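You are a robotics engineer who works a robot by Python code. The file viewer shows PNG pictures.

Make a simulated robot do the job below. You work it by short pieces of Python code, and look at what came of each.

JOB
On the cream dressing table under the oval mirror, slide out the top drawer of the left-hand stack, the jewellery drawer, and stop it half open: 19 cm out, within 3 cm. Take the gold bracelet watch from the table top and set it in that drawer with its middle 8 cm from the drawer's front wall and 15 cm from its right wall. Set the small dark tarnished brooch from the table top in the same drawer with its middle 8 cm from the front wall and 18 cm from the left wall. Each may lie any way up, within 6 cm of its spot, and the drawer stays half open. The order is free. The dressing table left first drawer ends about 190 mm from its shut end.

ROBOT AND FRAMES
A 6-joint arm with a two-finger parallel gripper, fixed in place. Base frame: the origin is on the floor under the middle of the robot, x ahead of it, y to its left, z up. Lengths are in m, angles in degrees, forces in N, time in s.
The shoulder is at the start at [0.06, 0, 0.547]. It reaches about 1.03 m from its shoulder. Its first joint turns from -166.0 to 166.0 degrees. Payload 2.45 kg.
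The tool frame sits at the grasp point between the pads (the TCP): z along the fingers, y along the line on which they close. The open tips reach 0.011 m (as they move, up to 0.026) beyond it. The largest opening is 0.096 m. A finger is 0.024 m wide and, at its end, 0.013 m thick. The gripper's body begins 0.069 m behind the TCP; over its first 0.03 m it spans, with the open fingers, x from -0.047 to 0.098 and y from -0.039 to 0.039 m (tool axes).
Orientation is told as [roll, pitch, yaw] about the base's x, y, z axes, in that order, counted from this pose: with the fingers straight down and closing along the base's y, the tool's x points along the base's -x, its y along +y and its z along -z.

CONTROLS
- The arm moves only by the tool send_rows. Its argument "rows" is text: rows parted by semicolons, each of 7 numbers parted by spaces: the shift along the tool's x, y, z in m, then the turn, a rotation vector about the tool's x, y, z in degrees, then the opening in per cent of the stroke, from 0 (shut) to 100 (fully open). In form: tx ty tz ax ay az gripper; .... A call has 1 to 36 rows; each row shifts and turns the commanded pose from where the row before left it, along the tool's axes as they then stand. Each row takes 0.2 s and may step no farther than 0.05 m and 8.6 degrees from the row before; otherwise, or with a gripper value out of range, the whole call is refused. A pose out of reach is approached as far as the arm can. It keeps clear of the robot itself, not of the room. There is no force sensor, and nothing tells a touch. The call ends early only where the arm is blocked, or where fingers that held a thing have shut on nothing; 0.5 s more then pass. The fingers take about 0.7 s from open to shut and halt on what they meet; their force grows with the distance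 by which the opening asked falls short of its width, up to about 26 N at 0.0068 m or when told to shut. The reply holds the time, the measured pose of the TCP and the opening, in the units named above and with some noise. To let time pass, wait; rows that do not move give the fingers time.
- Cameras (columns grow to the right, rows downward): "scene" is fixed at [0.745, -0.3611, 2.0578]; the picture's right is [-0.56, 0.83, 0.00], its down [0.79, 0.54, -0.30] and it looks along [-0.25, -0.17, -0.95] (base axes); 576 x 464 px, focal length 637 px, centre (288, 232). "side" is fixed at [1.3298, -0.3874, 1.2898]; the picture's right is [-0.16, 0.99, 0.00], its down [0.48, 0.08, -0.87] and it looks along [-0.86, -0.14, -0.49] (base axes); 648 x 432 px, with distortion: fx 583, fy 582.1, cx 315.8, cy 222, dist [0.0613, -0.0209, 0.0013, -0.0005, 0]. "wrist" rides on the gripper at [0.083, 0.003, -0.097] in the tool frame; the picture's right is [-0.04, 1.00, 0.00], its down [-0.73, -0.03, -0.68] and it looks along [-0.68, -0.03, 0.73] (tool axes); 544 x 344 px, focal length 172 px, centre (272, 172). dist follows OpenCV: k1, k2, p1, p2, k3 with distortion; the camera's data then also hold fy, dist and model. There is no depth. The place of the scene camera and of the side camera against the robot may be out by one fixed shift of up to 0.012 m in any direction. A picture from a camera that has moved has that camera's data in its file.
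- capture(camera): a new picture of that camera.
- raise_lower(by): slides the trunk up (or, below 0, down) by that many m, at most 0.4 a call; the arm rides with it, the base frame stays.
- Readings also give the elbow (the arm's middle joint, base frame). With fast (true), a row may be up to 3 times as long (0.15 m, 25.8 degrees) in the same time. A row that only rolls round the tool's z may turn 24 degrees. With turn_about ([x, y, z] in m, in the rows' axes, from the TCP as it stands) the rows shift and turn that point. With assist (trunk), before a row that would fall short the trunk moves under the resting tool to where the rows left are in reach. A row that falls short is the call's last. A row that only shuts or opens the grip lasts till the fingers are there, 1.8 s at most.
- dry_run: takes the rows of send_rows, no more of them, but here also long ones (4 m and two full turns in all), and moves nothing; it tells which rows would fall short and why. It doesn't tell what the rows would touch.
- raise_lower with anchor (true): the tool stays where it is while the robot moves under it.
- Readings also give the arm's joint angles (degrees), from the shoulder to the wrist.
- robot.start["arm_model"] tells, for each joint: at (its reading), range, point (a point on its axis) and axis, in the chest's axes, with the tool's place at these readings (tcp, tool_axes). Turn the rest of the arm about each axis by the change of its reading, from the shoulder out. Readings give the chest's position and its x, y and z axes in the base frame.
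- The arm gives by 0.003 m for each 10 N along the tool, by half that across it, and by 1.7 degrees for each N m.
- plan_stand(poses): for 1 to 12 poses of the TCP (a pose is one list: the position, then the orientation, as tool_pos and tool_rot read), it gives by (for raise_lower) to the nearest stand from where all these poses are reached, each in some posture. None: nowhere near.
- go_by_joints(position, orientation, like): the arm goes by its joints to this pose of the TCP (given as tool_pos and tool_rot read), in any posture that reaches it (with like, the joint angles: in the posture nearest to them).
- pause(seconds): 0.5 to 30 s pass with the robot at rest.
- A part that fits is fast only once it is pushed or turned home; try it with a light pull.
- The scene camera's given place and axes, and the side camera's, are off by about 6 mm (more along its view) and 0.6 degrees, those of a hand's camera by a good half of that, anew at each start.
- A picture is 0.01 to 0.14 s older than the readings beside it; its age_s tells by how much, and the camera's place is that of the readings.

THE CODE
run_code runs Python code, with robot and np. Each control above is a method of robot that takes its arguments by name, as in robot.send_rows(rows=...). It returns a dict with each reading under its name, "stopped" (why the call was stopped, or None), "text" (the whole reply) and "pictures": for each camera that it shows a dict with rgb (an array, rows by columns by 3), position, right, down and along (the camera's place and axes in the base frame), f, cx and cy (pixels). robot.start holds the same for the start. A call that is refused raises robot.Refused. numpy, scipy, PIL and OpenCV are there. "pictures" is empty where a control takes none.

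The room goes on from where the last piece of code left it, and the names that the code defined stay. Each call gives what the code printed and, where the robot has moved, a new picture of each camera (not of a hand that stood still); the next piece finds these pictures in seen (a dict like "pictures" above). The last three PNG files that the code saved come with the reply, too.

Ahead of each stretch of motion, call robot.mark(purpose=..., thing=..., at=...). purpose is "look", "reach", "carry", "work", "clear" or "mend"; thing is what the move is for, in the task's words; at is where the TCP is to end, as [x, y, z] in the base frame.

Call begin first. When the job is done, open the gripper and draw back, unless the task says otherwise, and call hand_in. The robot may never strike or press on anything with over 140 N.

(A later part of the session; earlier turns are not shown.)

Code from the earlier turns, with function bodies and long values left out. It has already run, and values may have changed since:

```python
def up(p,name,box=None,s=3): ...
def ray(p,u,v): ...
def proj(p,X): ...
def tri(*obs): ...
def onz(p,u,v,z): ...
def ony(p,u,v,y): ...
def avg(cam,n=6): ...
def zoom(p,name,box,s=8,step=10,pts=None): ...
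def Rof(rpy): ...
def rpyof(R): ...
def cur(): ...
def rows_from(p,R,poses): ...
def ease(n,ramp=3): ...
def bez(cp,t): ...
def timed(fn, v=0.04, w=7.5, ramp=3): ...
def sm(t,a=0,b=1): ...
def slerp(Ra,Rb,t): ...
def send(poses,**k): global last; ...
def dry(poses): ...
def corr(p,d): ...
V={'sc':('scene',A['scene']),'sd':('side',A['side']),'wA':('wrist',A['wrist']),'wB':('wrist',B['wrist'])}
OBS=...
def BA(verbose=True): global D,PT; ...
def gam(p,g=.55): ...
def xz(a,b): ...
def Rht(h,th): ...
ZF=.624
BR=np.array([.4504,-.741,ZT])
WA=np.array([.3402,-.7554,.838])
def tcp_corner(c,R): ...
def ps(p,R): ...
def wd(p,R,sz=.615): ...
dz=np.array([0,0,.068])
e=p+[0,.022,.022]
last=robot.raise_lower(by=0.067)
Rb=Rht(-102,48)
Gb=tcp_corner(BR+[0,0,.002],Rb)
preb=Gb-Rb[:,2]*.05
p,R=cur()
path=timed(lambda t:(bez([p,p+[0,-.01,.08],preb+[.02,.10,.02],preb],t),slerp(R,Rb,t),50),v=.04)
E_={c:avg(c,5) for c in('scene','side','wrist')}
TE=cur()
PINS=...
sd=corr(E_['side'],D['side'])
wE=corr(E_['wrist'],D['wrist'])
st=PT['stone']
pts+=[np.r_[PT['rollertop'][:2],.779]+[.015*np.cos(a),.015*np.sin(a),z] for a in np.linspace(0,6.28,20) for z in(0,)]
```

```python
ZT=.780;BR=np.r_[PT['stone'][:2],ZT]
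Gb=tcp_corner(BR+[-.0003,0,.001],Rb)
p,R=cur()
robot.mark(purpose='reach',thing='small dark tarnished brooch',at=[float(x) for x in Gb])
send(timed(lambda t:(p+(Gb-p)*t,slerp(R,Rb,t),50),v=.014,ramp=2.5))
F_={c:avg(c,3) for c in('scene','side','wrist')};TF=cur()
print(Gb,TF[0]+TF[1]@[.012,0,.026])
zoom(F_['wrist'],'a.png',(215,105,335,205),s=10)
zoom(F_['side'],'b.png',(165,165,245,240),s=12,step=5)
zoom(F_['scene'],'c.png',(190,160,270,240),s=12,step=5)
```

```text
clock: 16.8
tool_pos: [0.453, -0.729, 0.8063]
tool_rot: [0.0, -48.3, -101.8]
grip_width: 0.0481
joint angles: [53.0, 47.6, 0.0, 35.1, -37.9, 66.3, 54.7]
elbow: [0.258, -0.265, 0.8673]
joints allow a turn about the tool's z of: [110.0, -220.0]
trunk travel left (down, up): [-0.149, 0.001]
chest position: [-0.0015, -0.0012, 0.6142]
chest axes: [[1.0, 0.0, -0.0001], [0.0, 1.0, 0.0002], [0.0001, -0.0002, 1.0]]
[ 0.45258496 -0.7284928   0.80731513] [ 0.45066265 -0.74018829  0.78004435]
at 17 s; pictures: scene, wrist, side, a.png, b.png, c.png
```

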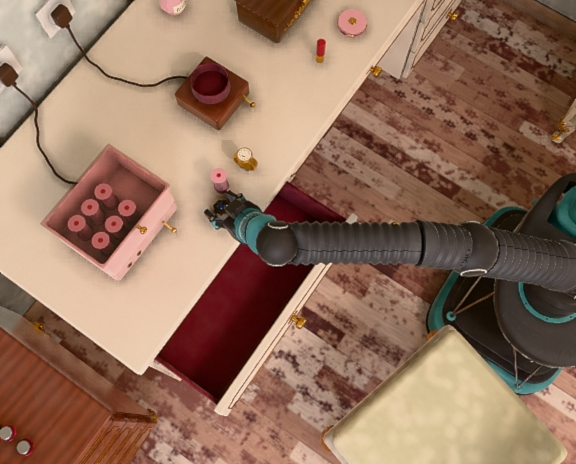

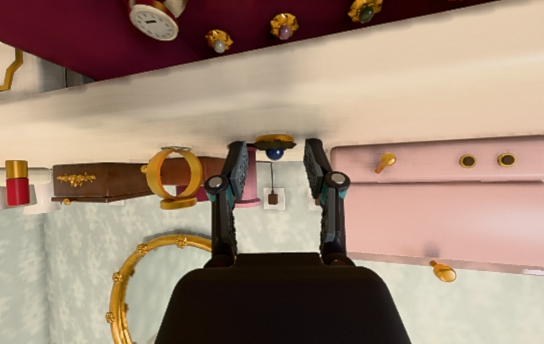

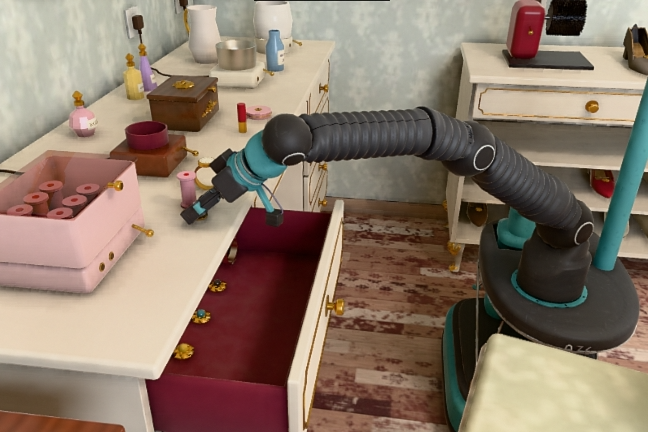

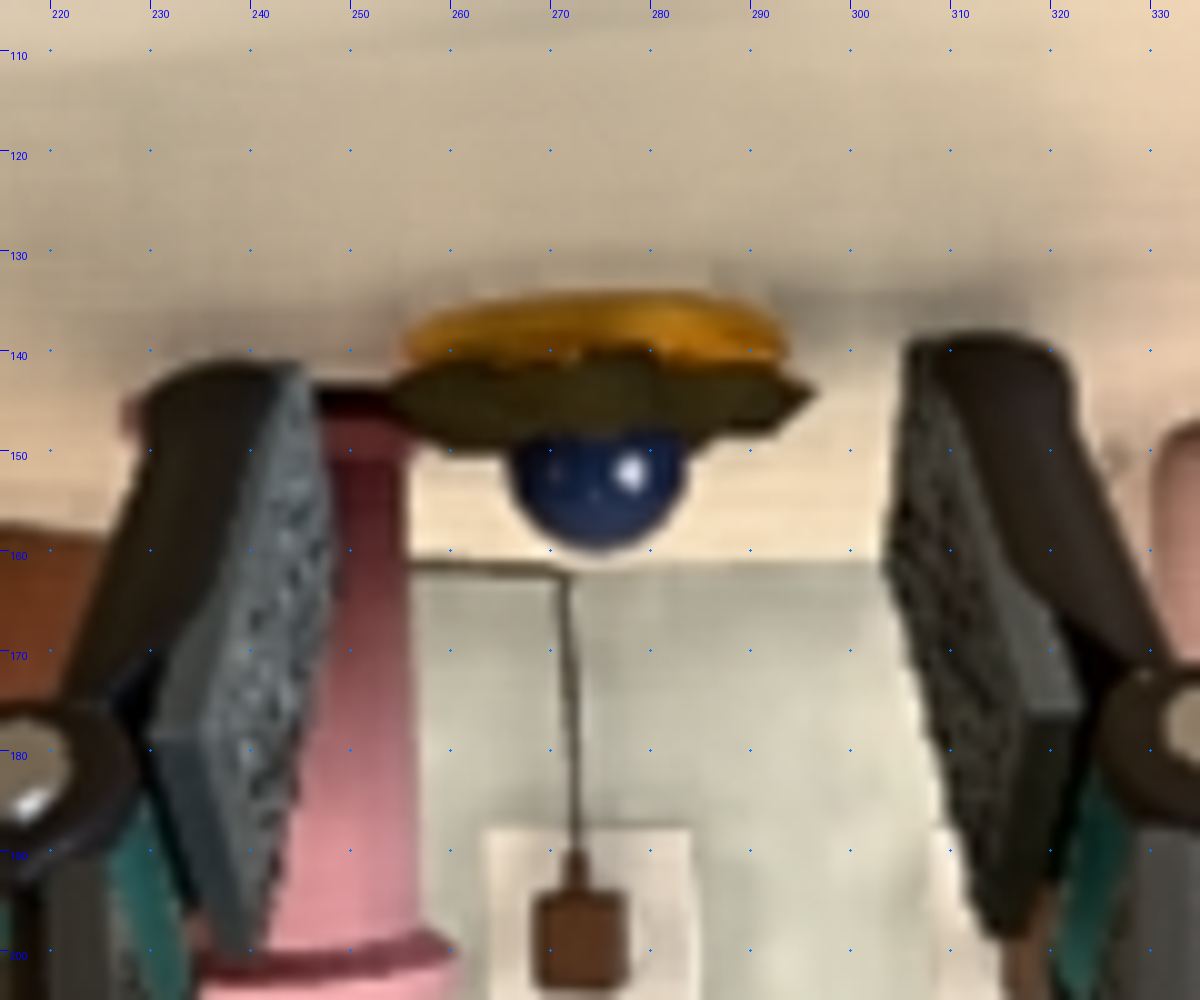

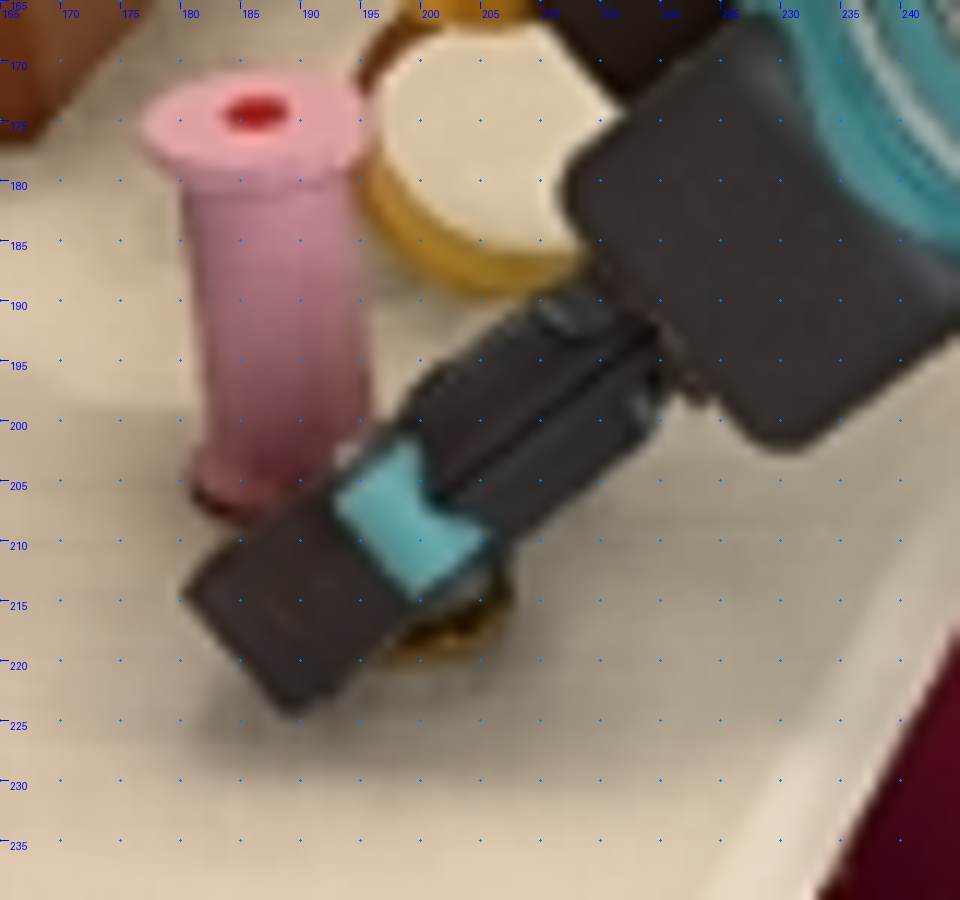

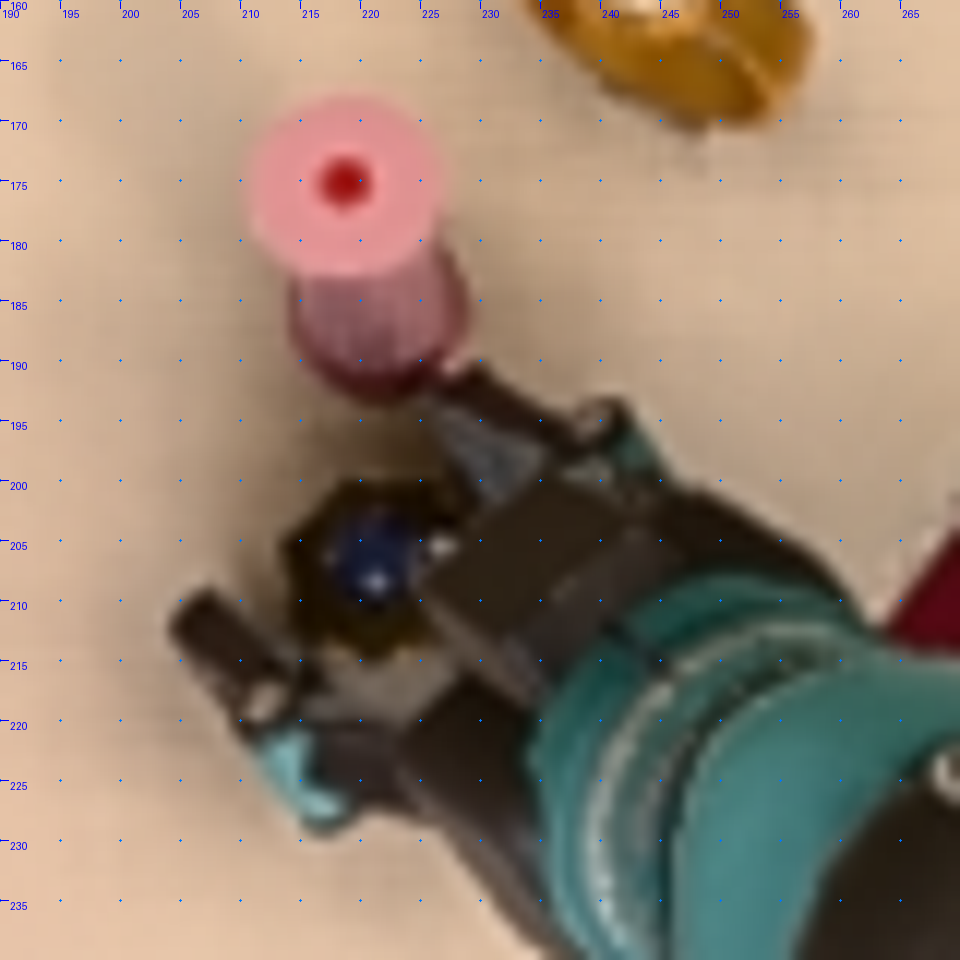

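```python
p,R=cur();q=p-[0,0,.0012]
send([(q,R,40),(q,R,24)])
G_={c:avg(c,3) for c in('side','wrist')}
zoom(G_['wrist'],'a.png',(215,105,335,205),s=10)
zoom(G_['side'],'b.png',(165,165,245,240),s=12,step=5)
```

```text
clock: 17.6
tool_pos: [0.4531, -0.7301, 0.8068]
tool_rot: [0.0, -48.3, -101.8]
grip_width: 0.039
joint angles: [53.0, 47.5, 0.0, 35.4, -38.0, 66.1, 54.9]
elbow: [0.258, -0.265, 0.8673]
joints allow a turn about the tool's z of: [110.0, -220.0]
trunk travel left (down, up): [-0.149, 0.001]
chest position: [-0.0015, -0.0011, 0.6142]
chest axes: [[1.0, 0.0, 0.0], [0.0, 1.0, 0.0002], [0.0, -0.0002, 1.0]]
at 18 s; pictures: scene, wrist, side, a.png, b.png
```

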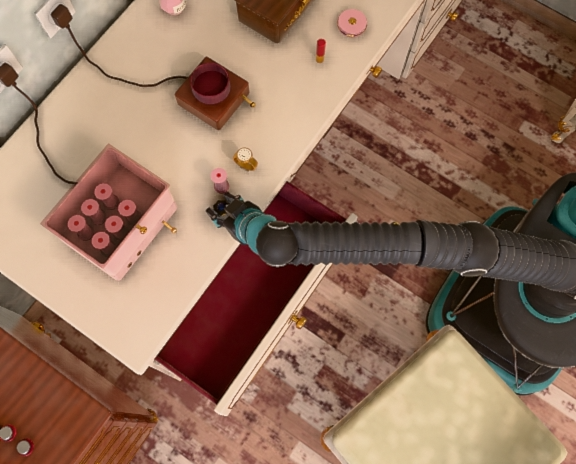

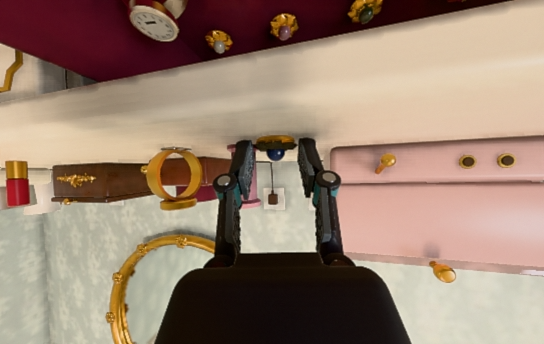

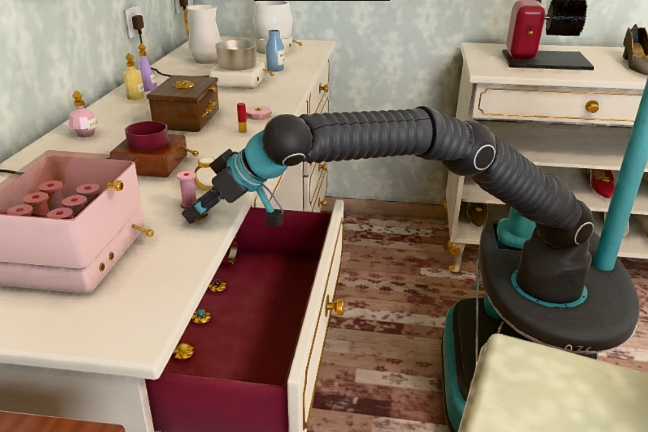

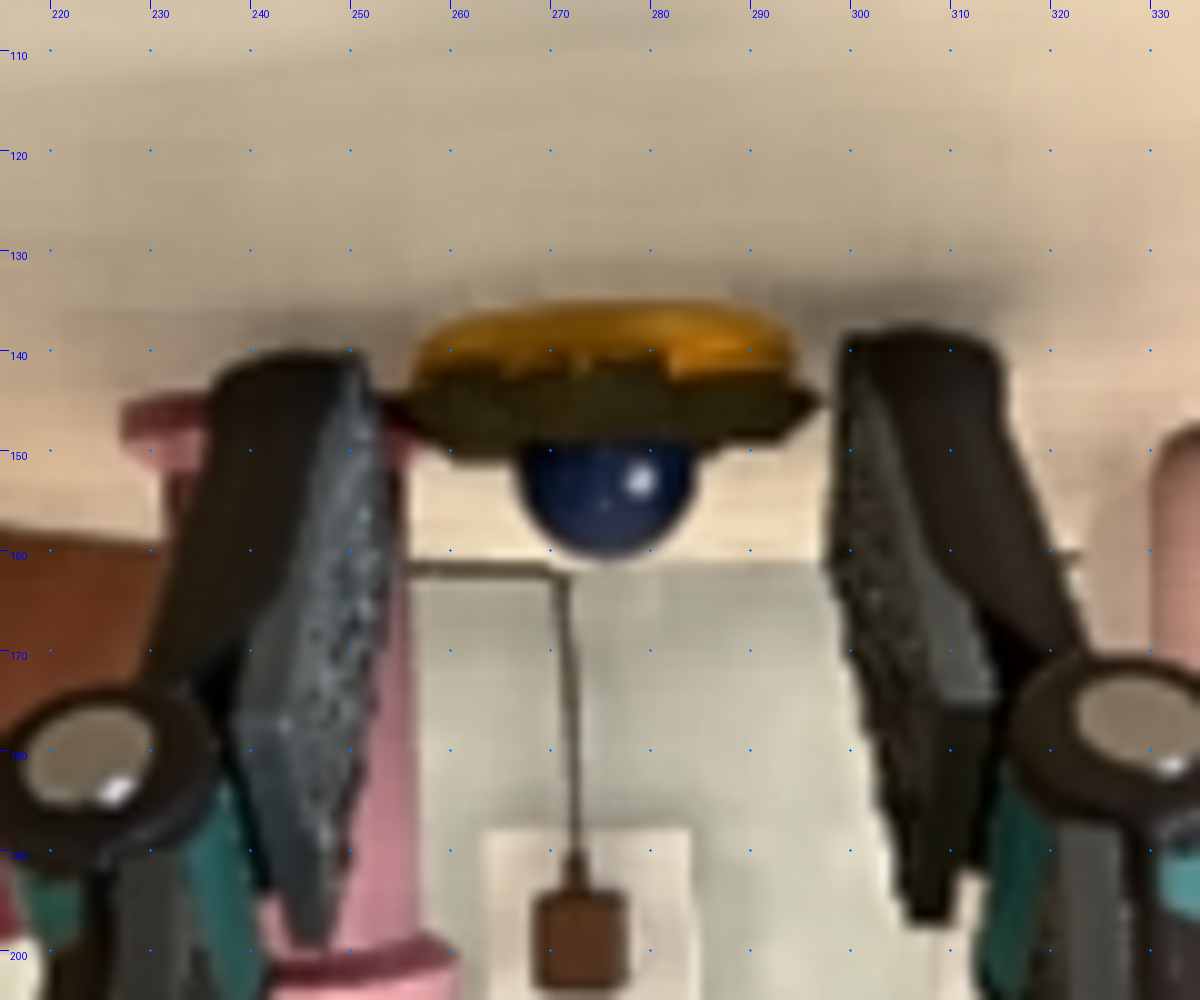

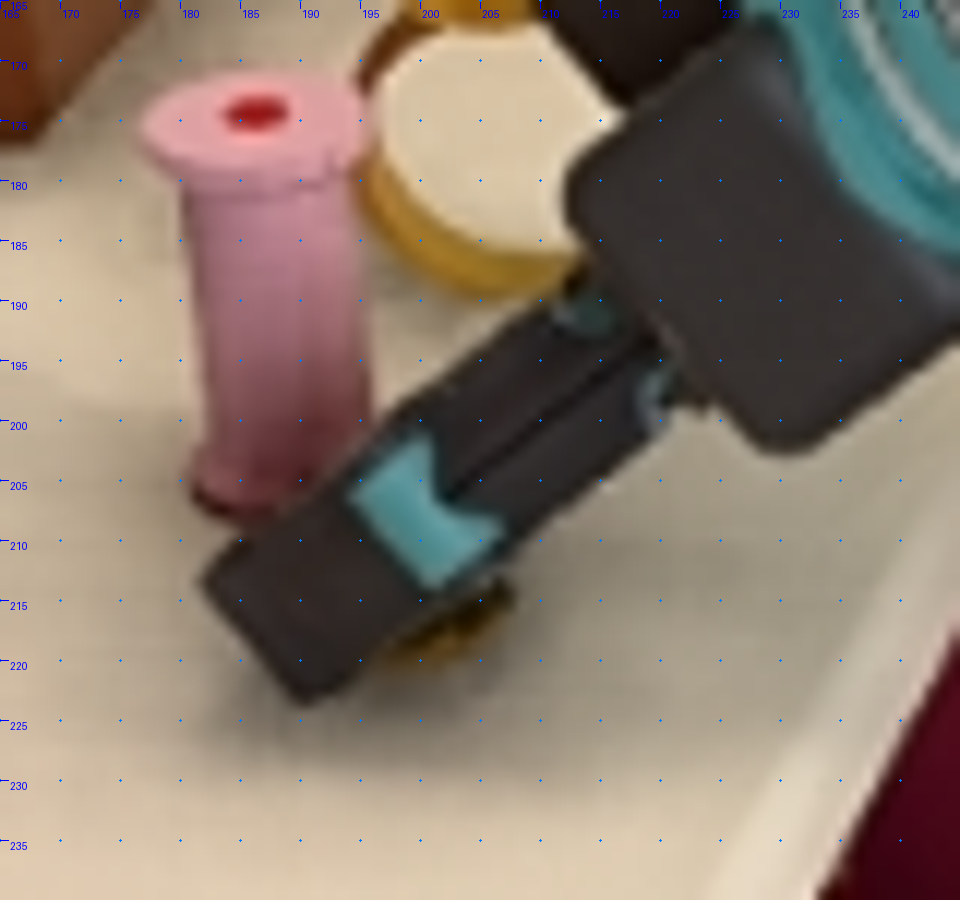

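```python
r=robot.capture(camera='wrist');print(r['text'])
last=robot.pause(seconds=0.5);print(last['text'])
G_={c:avg(c,3) for c in('side','wrist')}
zoom(G_['wrist'],'a.png',(215,105,335,205),s=10)
```

```text
taken
clock: 18.1
tool_pos: [0.4531, -0.7301, 0.8068]
tool_rot: [0.0, -48.3, -101.8]
grip_width: 0.039
joint angles: [53.0, 47.5, 0.0, 35.4, -38.0, 66.1, 54.9]
elbow: [0.258, -0.265, 0.8673]
trunk travel left (down, up): [-0.149, 0.001]
chest position: [-0.0015, -0.0011, 0.6142]
chest axes: [[1.0, 0.0, 0.0], [0.0, 1.0, 0.0001], [0.0, -0.0001, 1.0]]
at 18 s; pictures: scene, wrist, side, a.png
```

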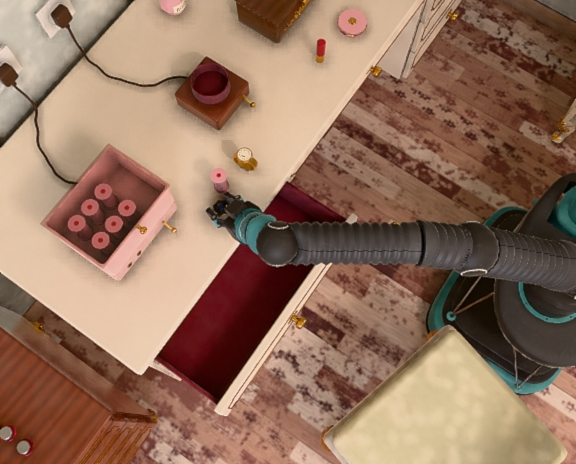

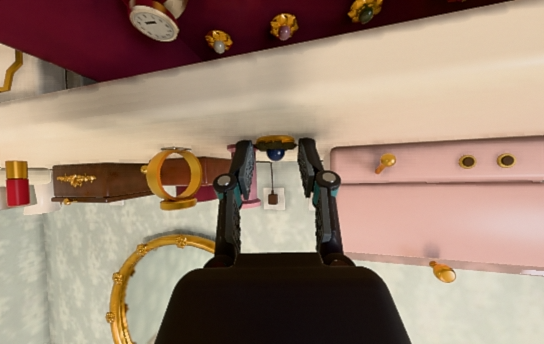

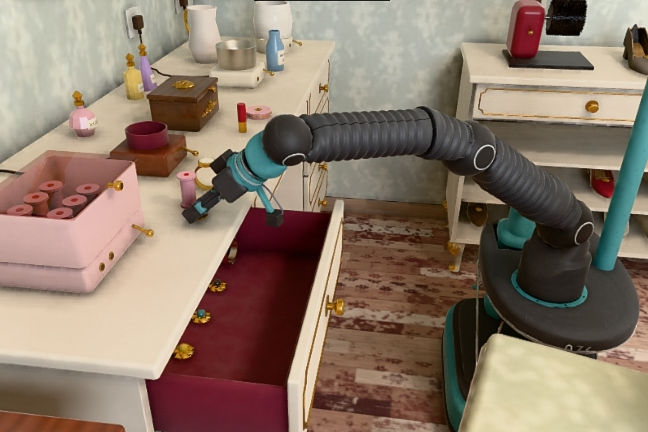

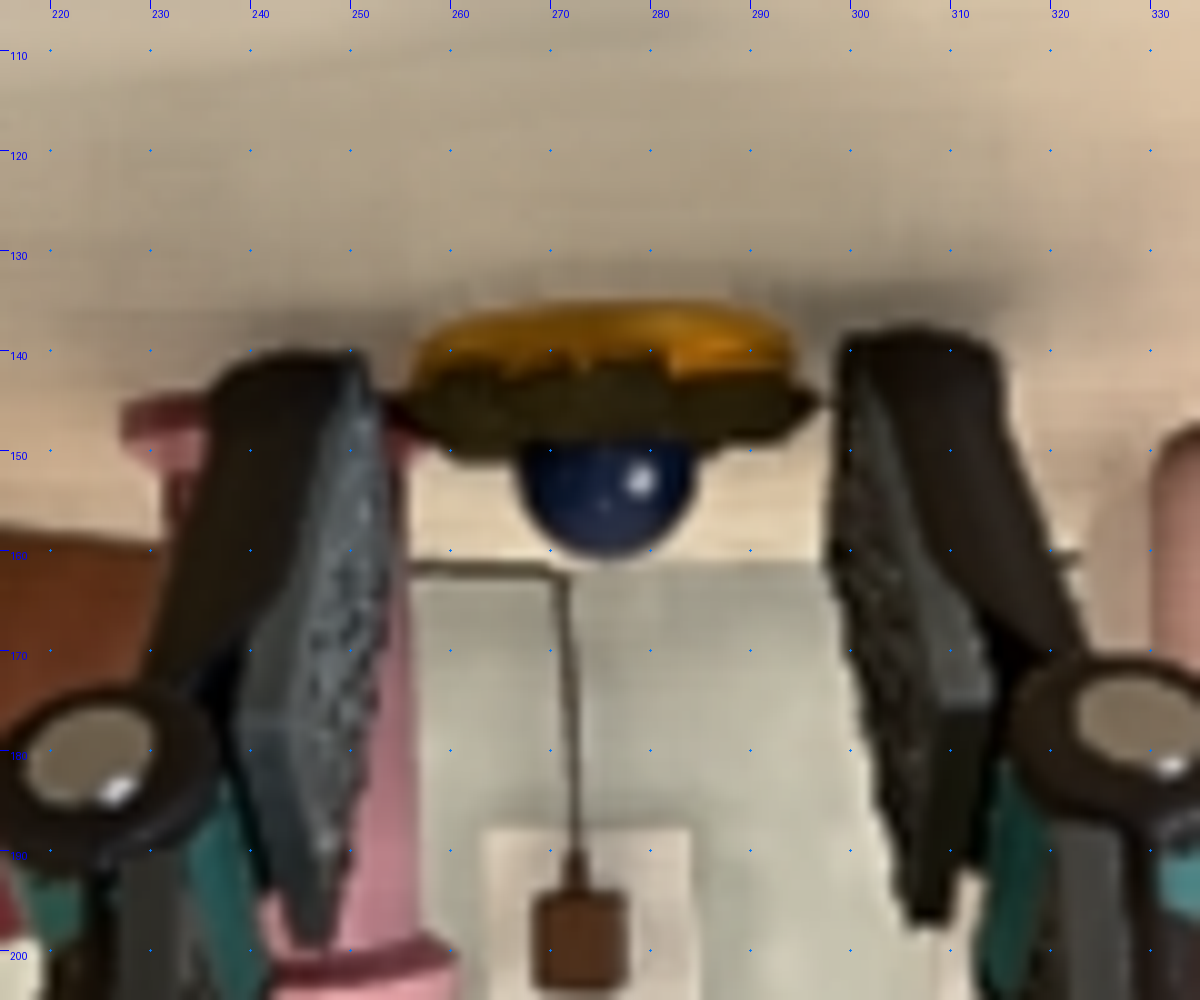

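```python
p,R=cur();TG=(p,R)
Rp=Rht(-3,42);SPB=np.array([.595,-.595,ZF]);Pb=tcp_corner(SPB+[0,0,.004],Rp)
robot.mark(purpose='carry',thing='small dark tarnished brooch',at=[float(x) for x in Pb])
e=p+[.008,.030,.035]
send([(p,R,0)]+timed(lambda t:(bez([p,p+[.002,.008,.018],e],t),R,0),v=.018,ramp=2))
H_={c:avg(c,3) for c in('side','wrist')}
zoom(H_['wrist'],'a.png',(215,95,335,205),s=10)
zoom(H_['side'],'b.png',(165,155,255,240),s=12,step=5)
```

```text
clock: 19.5
tool_pos: [0.461, -0.6991, 0.8414]
tool_rot: [-0.1, -48.3, -101.8]
grip_width: 0.039
joint angles: [51.0, 44.4, 0.0, 35.8, -38.3, 69.5, 54.8]
elbow: [0.2623, -0.2489, 0.8834]
joints allow a turn about the tool's z of: [110.0, -220.0]
trunk travel left (down, up): [-0.149, 0.001]
chest position: [-0.0014, -0.0012, 0.6141]
chest axes: [[1.0, 0.0, -0.0001], [0.0, 1.0, 0.0003], [0.0001, -0.0003, 1.0]]
at 20 s; pictures: scene, wrist, side, a.png, b.png
```

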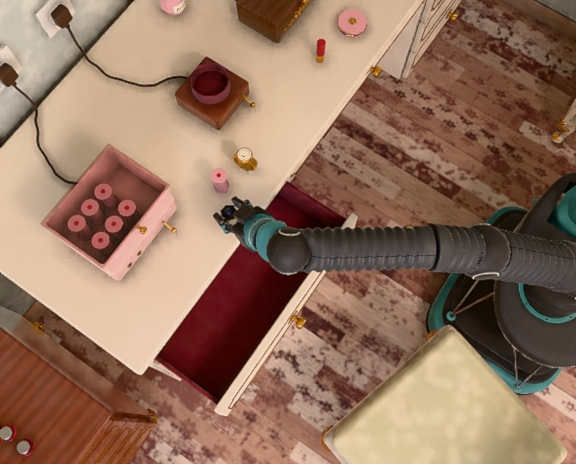

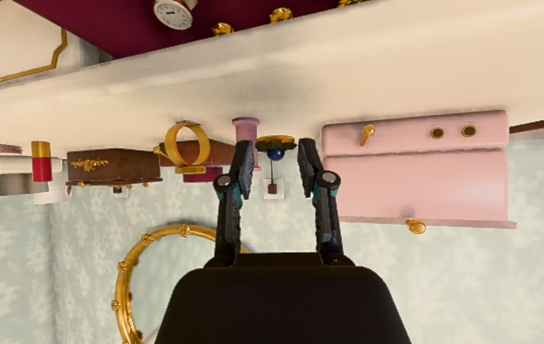

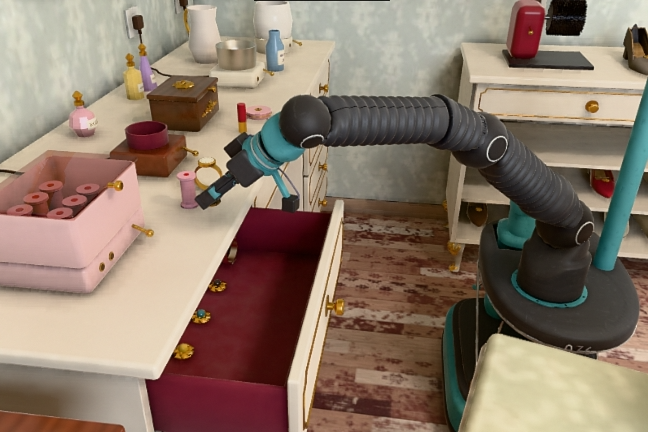

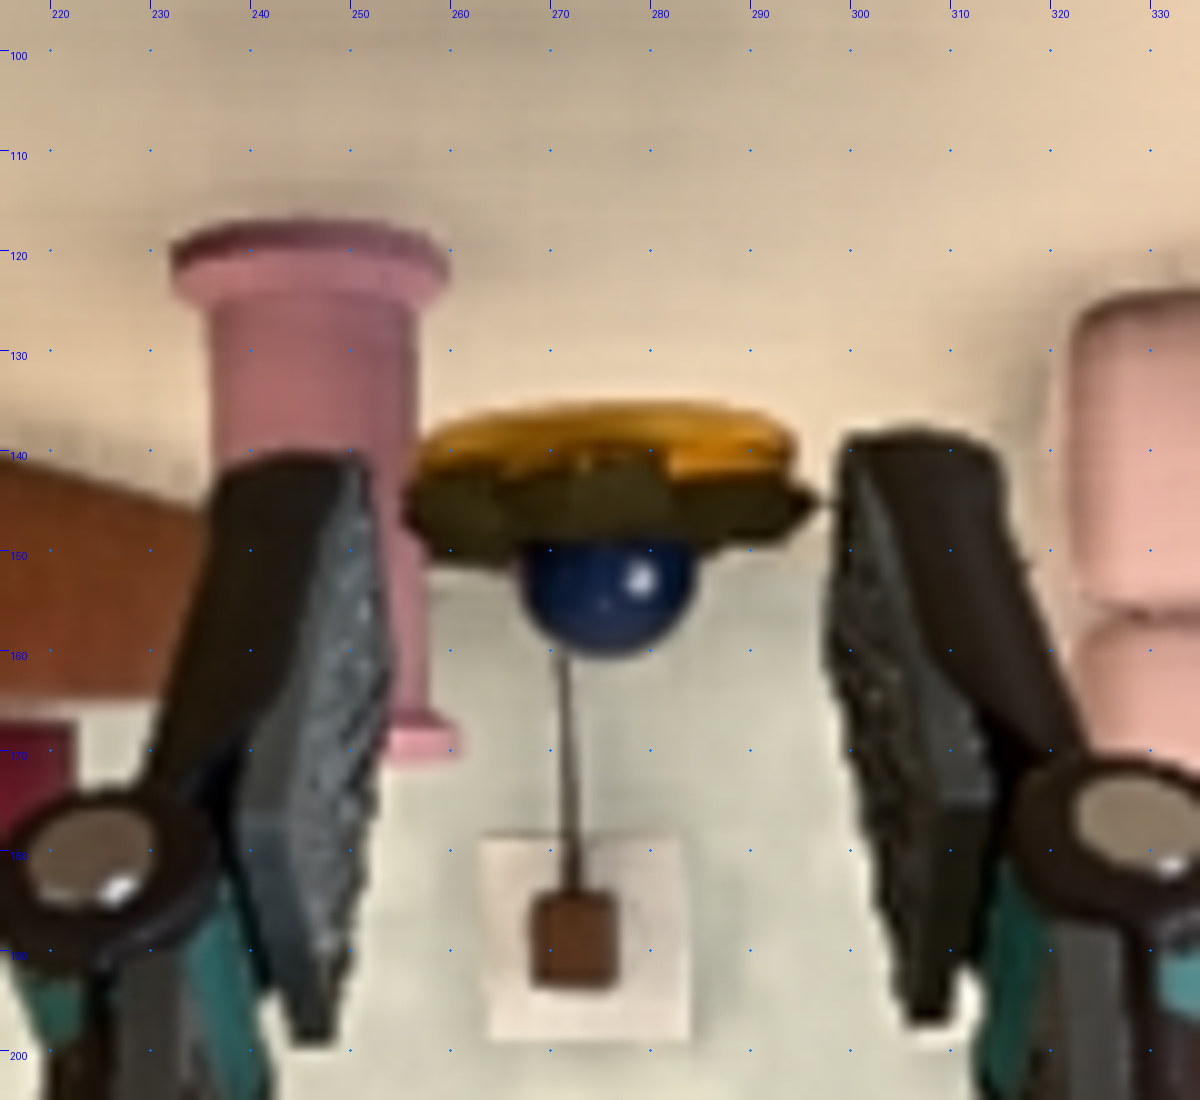

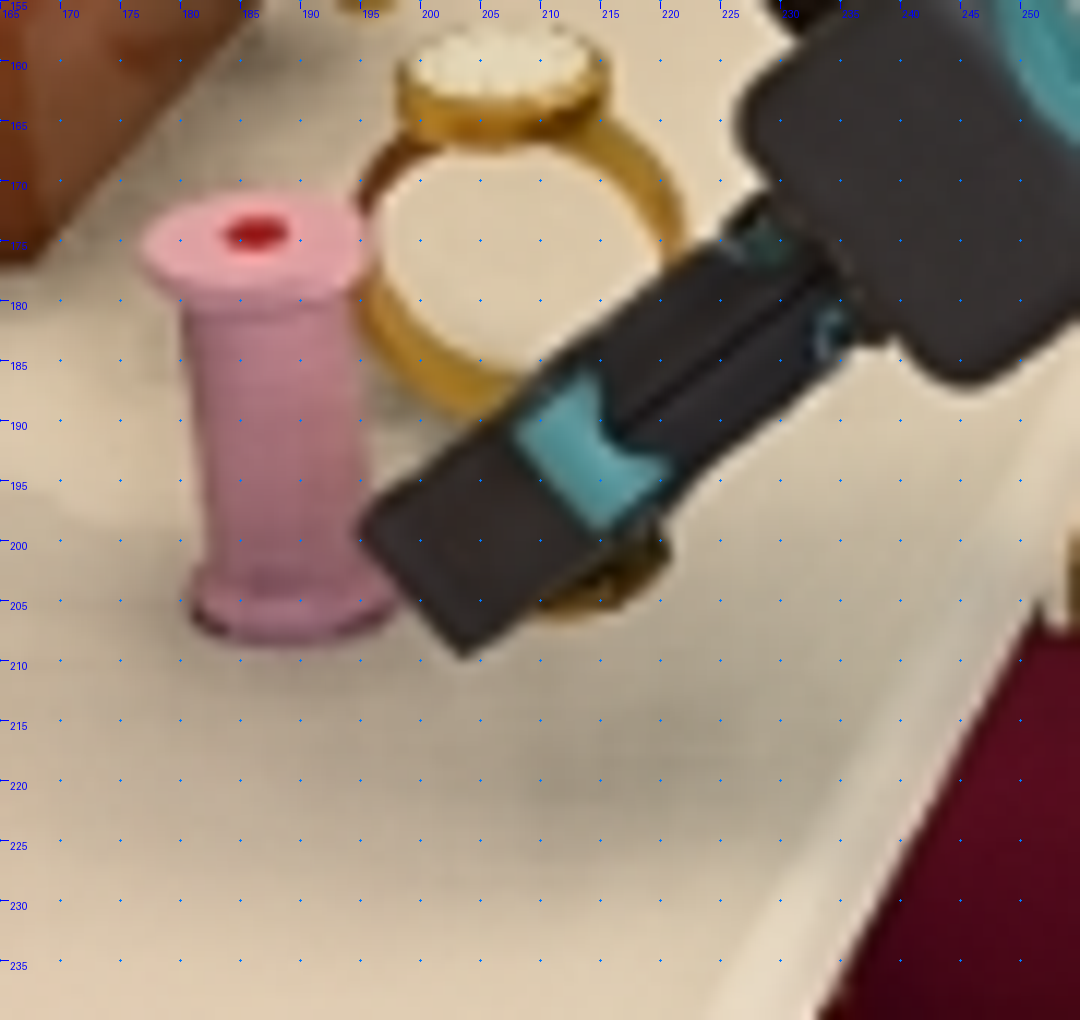

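```python
BOX={'table':([-.95,-1.2,.753],[.822,-.667,.78]),'front':([.288,-.519,.605],[.794,-.493,.75]),'rwall':([.299,-1.,.61],[.308,-.51,.725]),'lwall':([.775,-1.,.61],[.784,-.51,.725]),
'floor':([.3,-1,.61],[.78,-.51,ZF]),'roller':([.394,-.786,.78],[.425,-.755,.843]),'pink':([.492,-1,.78],[.71,-.78,.915]),'watch':([.325,-.782,.78],[.358,-.727,.844])}
def spheres(p,R,g):
    w=max(g*.00096,.03);L=[]
    for s in(-1,1):
        for x in(-.007,.007): L+=[([x,s*(w/2+.007),.019],.007,'tip'),([x,s*(w/2+.013),-.022],.011,'knuckle')]
        for x in(-.018,.018):
            for z in(-.078,-.105): L+=[([x,s*.028,z],.012,'body')]
        for z in(-.075,-.105): L+=[([-.041,s*.012,z],.008,'body')]
    L+=[([.092,.003,-.107],.021,'cam'),([0,0,-.125],.04,'flange'),([0,0,-.17],.043,'wrist'),([0,0,-.2216],.045,'wrist')]
    out=[(p+R@np.array(c),r,n) for c,r,n in L]
    W=p-R[:,2]*.2216;Sh=np.array([.0585,-.001,.6142]);d=W-Sh;n=np.linalg.norm(d);h=np.r_[d[:2],0]/np.linalg.norm(d[:2])
    el=np.arcsin(d[2]/n)+np.arccos(min(1,(n*n+.418**2-.386**2)/(2*n*.418)));El=Sh+.418*(h*np.cos(el)+np.array([0,0,np.sin(el)]))
    return out+[(W+(El-W)*t,.046,'forearm') for t in np.linspace(0,1,12)]
def clear(path):
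    res={}
    for i,(p,R,g) in enumerate(path):
        for c,r,n in spheres(p,R,g):
            for b,(lo,hi) in BOX.items():
                dd=np.linalg.norm(c-np.clip(c,lo,hi))-r
                if b not in res or dd<res[b][0]: res[b]=(round(float(dd),3),n,i)
    print(res,'reach',round(max(wd(q[0],q[1]) for q in path),3),'rows',len(path))
p,R=cur()
Rp=Rht(-2,43);Pb=tcp_corner(SPB+[0,0,.004],Rp);hov=Pb+[-.008,0,.03]
def carry(t):
    a=sm(t,-.25,.72);a0=sm(0,-.25,.72);a=(a-a0)/(1-a0)
    k=min(1,t/.72);k=k*(1.25-.25*k**4)
    ky=1-(1-min(1,t/.68))**2
    return (np.array([p[0]+(hov[0]-p[0])*(1-(1-t)**1.7),p[1]+(hov[1]-p[1])*ky,p[2]+.008*np.sin(np.pi*min(1,t/.5))+(hov[2]-p[2])*np.clip((t-.42)/.58,0,1)**2]),slerp(R,Rht(-101.8,48.3),1)if False else Rht(-101.8+99.8*k,48.3-5.3*k),0)
path=timed(carry,v=.03,w=7.5);clear(path)
for q in path: print(q[0].round(3),rpyof(q[1]).round(0))
dry(path)
```

```text
{'table': (0.034, 'body', 20), 'front': (0.033, 'body', 20), 'rwall': (0.103, 'forearm', 20), 'lwall': (0.171, 'tip', 19), 'floor': (0.036, 'tip', 20), 'roller': (0.039, 'tip', 0), 'pink': (0.055, 'tip', 0), 'watch': (0.075, 'tip', 0)} reach 0.782 rows 21
[ 0.463 -0.696  0.842] [   0.  -48. -100.]
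[ 0.467 -0.689  0.843] [  0. -48. -96.]
[ 0.475 -0.679  0.845] [  0. -48. -90.]
[ 0.482 -0.668  0.847] [  0. -47. -83.]
[ 0.49  -0.658  0.848] [  0. -47. -75.]
[ 0.497 -0.648  0.849] [  0. -47. -68.]
[ 0.504 -0.639  0.849] [ -0. -46. -61.]
[ 0.511 -0.631  0.849] [ -0. -46. -54.]
[ 0.517 -0.624  0.849] [  0. -45. -47.]
[ 0.524 -0.617  0.847] [  0. -45. -40.]
[ 0.53  -0.612  0.846] [  0. -45. -33.]
[ 0.536 -0.606  0.843] [  0. -44. -26.]
[ 0.543 -0.602  0.838] [  0. -44. -18.]
[ 0.55  -0.598  0.832] [ -0. -43. -11.]
[ 0.558 -0.595  0.817] [  0. -43.  -4.]
[ 0.567 -0.595  0.79 ] [ -0. -43.  -2.]
[ 0.572 -0.595  0.762] [ -0. -43.  -2.]
[ 0.576 -0.595  0.734] [ -0. -43.  -2.]
[ 0.577 -0.595  0.708] [ -0. -43.  -2.]
[ 0.578 -0.595  0.692] [ -0. -43.  -2.]
[ 0.578 -0.595  0.685] [ -0. -43.  -2.]
every row is in reach
at 20 s; pictures: scene, wrist, side
```

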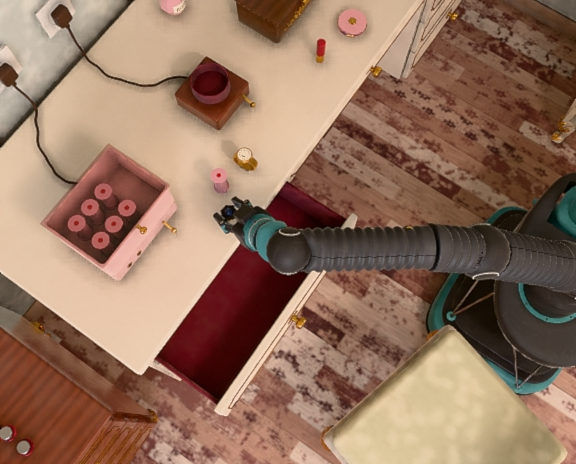

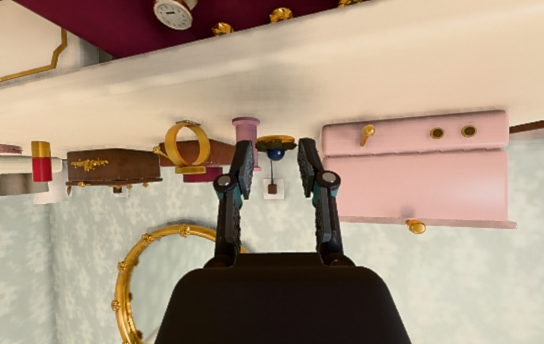

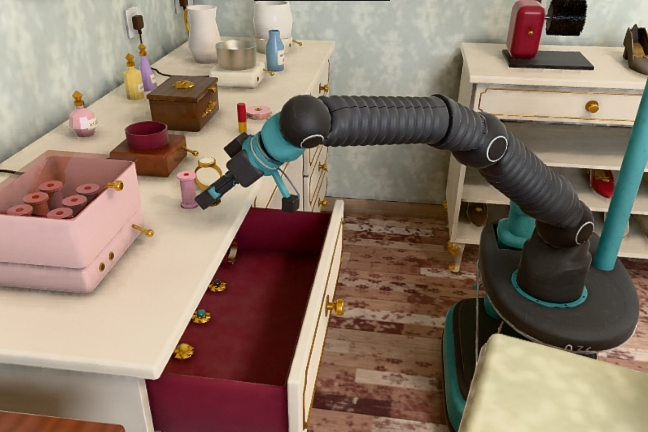

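```python
robot.mark(purpose='carry',thing='small dark tarnished brooch',at=[float(x) for x in Pb])
send(path)
I_={c:avg(c,4) for c in('scene','side','wrist')};TI=cur()
wI=corr(I_['wrist'],D['wrist'])
pts=[np.array([.775,y,z]) for y in np.arange(-.75,-.51,.02) for z in(ZF,.722)]+[np.array([x,-.519,ZF]) for x in np.arange(.52,.78,.02)]
zoom(gam(wI,.6),'a.png',(80,30,480,260),s=4,step=20,pts=pts)
zoom(I_['side'],'b.png',(160,140,400,400),s=4,step=20)
```

```text
clock: 24.3
tool_pos: [0.5784, -0.5936, 0.6842]
tool_rot: [0.2, -43.4, -2.5]
grip_width: 0.039
joint angles: [58.1, 42.5, 0.0, 60.7, 42.4, 57.3, -73.2]
elbow: [0.2251, -0.2656, 0.8953]
joints allow a turn about the tool's z of: [240.0, -100.0]
trunk travel left (down, up): [-0.149, 0.001]
chest position: [-0.0015, -0.0012, 0.6142]
chest axes: [[1.0, 0.0, -0.0001], [0.0, 1.0, 0.0002], [0.0001, -0.0002, 1.0]]
at 24 s; pictures: scene, wrist, side, a.png, b.png
```

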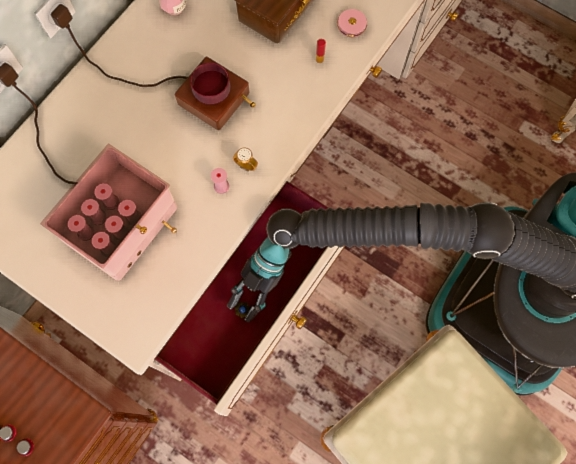

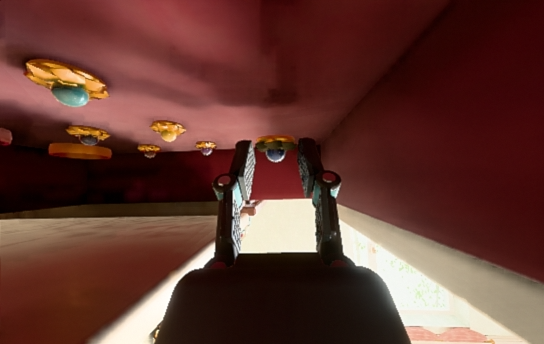

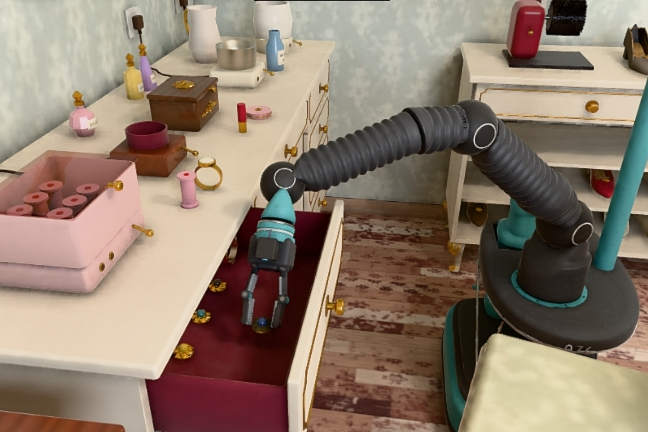

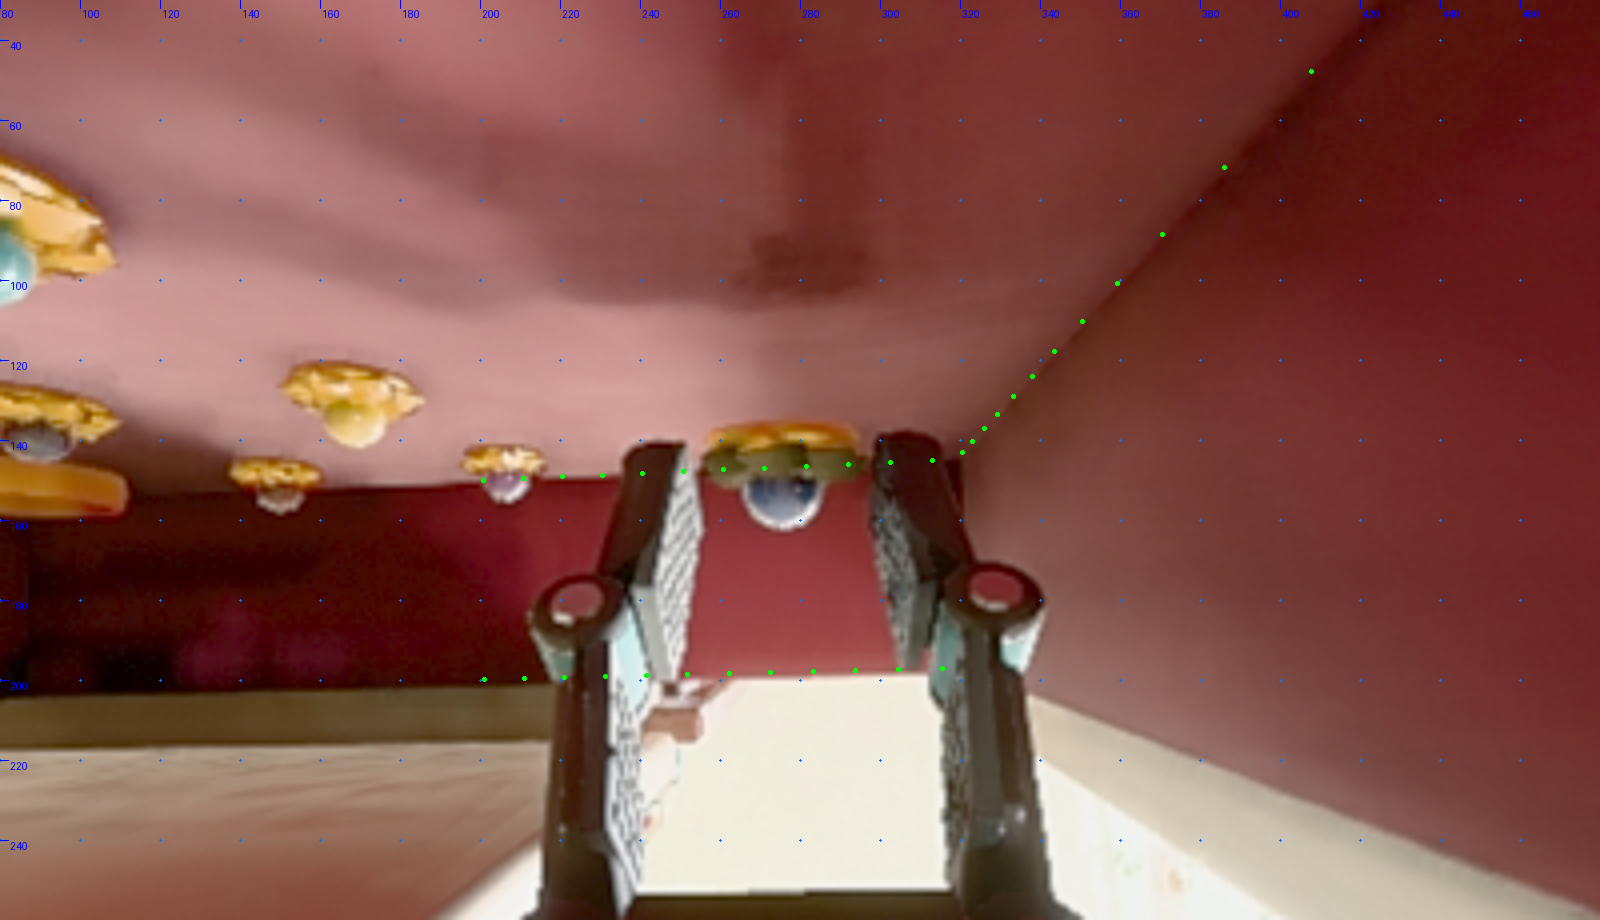

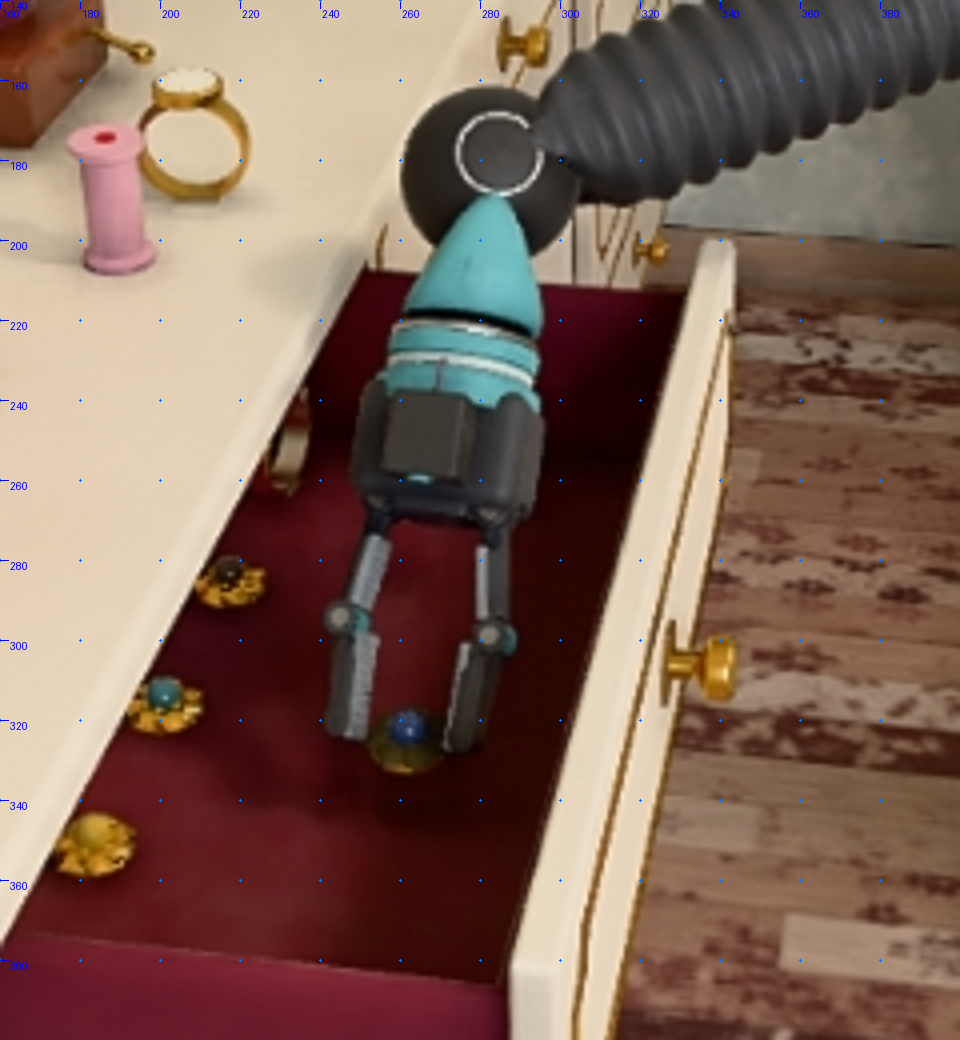

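```python
sd=corr(I_['side'],D['side']);sc=corr(I_['scene'],D['scene'])
print(tri((sd,200.7,313),(wI,71,95)),tri((sd,183,347.5),(wI,168.5,135)),tri((sd,262,321.5),(wI,275.6,152.5)))
o,d=ray(wI,230,149);zf=(o+d*(.775-o[0])/d[0])[2];print('floor',zf)
assert abs(zf-.624)<.003
ZF=.6245;SPB=np.array([.595,-.596,ZF])
Rp=Rht(-2,45);Pb=tcp_corner(SPB+[0,0,.0015],Rp)
p,R=cur()
path=timed(lambda t:(p+(Pb-p)*t,slerp(R,Rp,t),0),v=.011,ramp=2);clear(path)
send(path)
J_={c:avg(c,3) for c in('side','wrist')}
zoom(gam(J_['wrist'],.6),'a.png',(190,95,360,215),s=8)
```

```text
(array([ 0.5423, -0.7189,  0.636 ]), [0.0004, 0.0004]) (array([ 0.6327, -0.7182,  0.6357]), [0.0002, 0.0002]) (array([ 0.5884, -0.5944,  0.6694]), [0.0001, 0.0001])
floor 0.6244221223990508
{'table': (0.033, 'wrist', 4), 'front': (0.029, 'forearm', 4), 'rwall': (0.078, 'forearm', 4), 'lwall': (0.164, 'tip', 4), 'floor': (0.003, 'tip', 4), 'roller': (0.119, 'forearm', 4), 'pink': (0.148, 'wrist', 4), 'watch': (0.108, 'forearm', 4)} reach 0.729 rows 5
clock: 25.7
tool_pos: [0.5848, -0.5963, 0.6542]
tool_rot: [-0.1, -44.7, -1.9]
grip_width: 0.039
joint angles: [58.0, 44.0, 0.0, 62.9, 45.9, 54.4, -77.7]
elbow: [0.2304, -0.2695, 0.8865]
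joints allow a turn about the tool's z of: [250.0, -90.0]
trunk travel left (down, up): [-0.149, 0.001]
chest position: [-0.0015, -0.0012, 0.6142]
chest axes: [[1.0, 0.0, -0.0001], [0.0, 1.0, 0.0002], [0.0001, -0.0002, 1.0]]
at 26 s; pictures: scene, wrist, side, a.png
```

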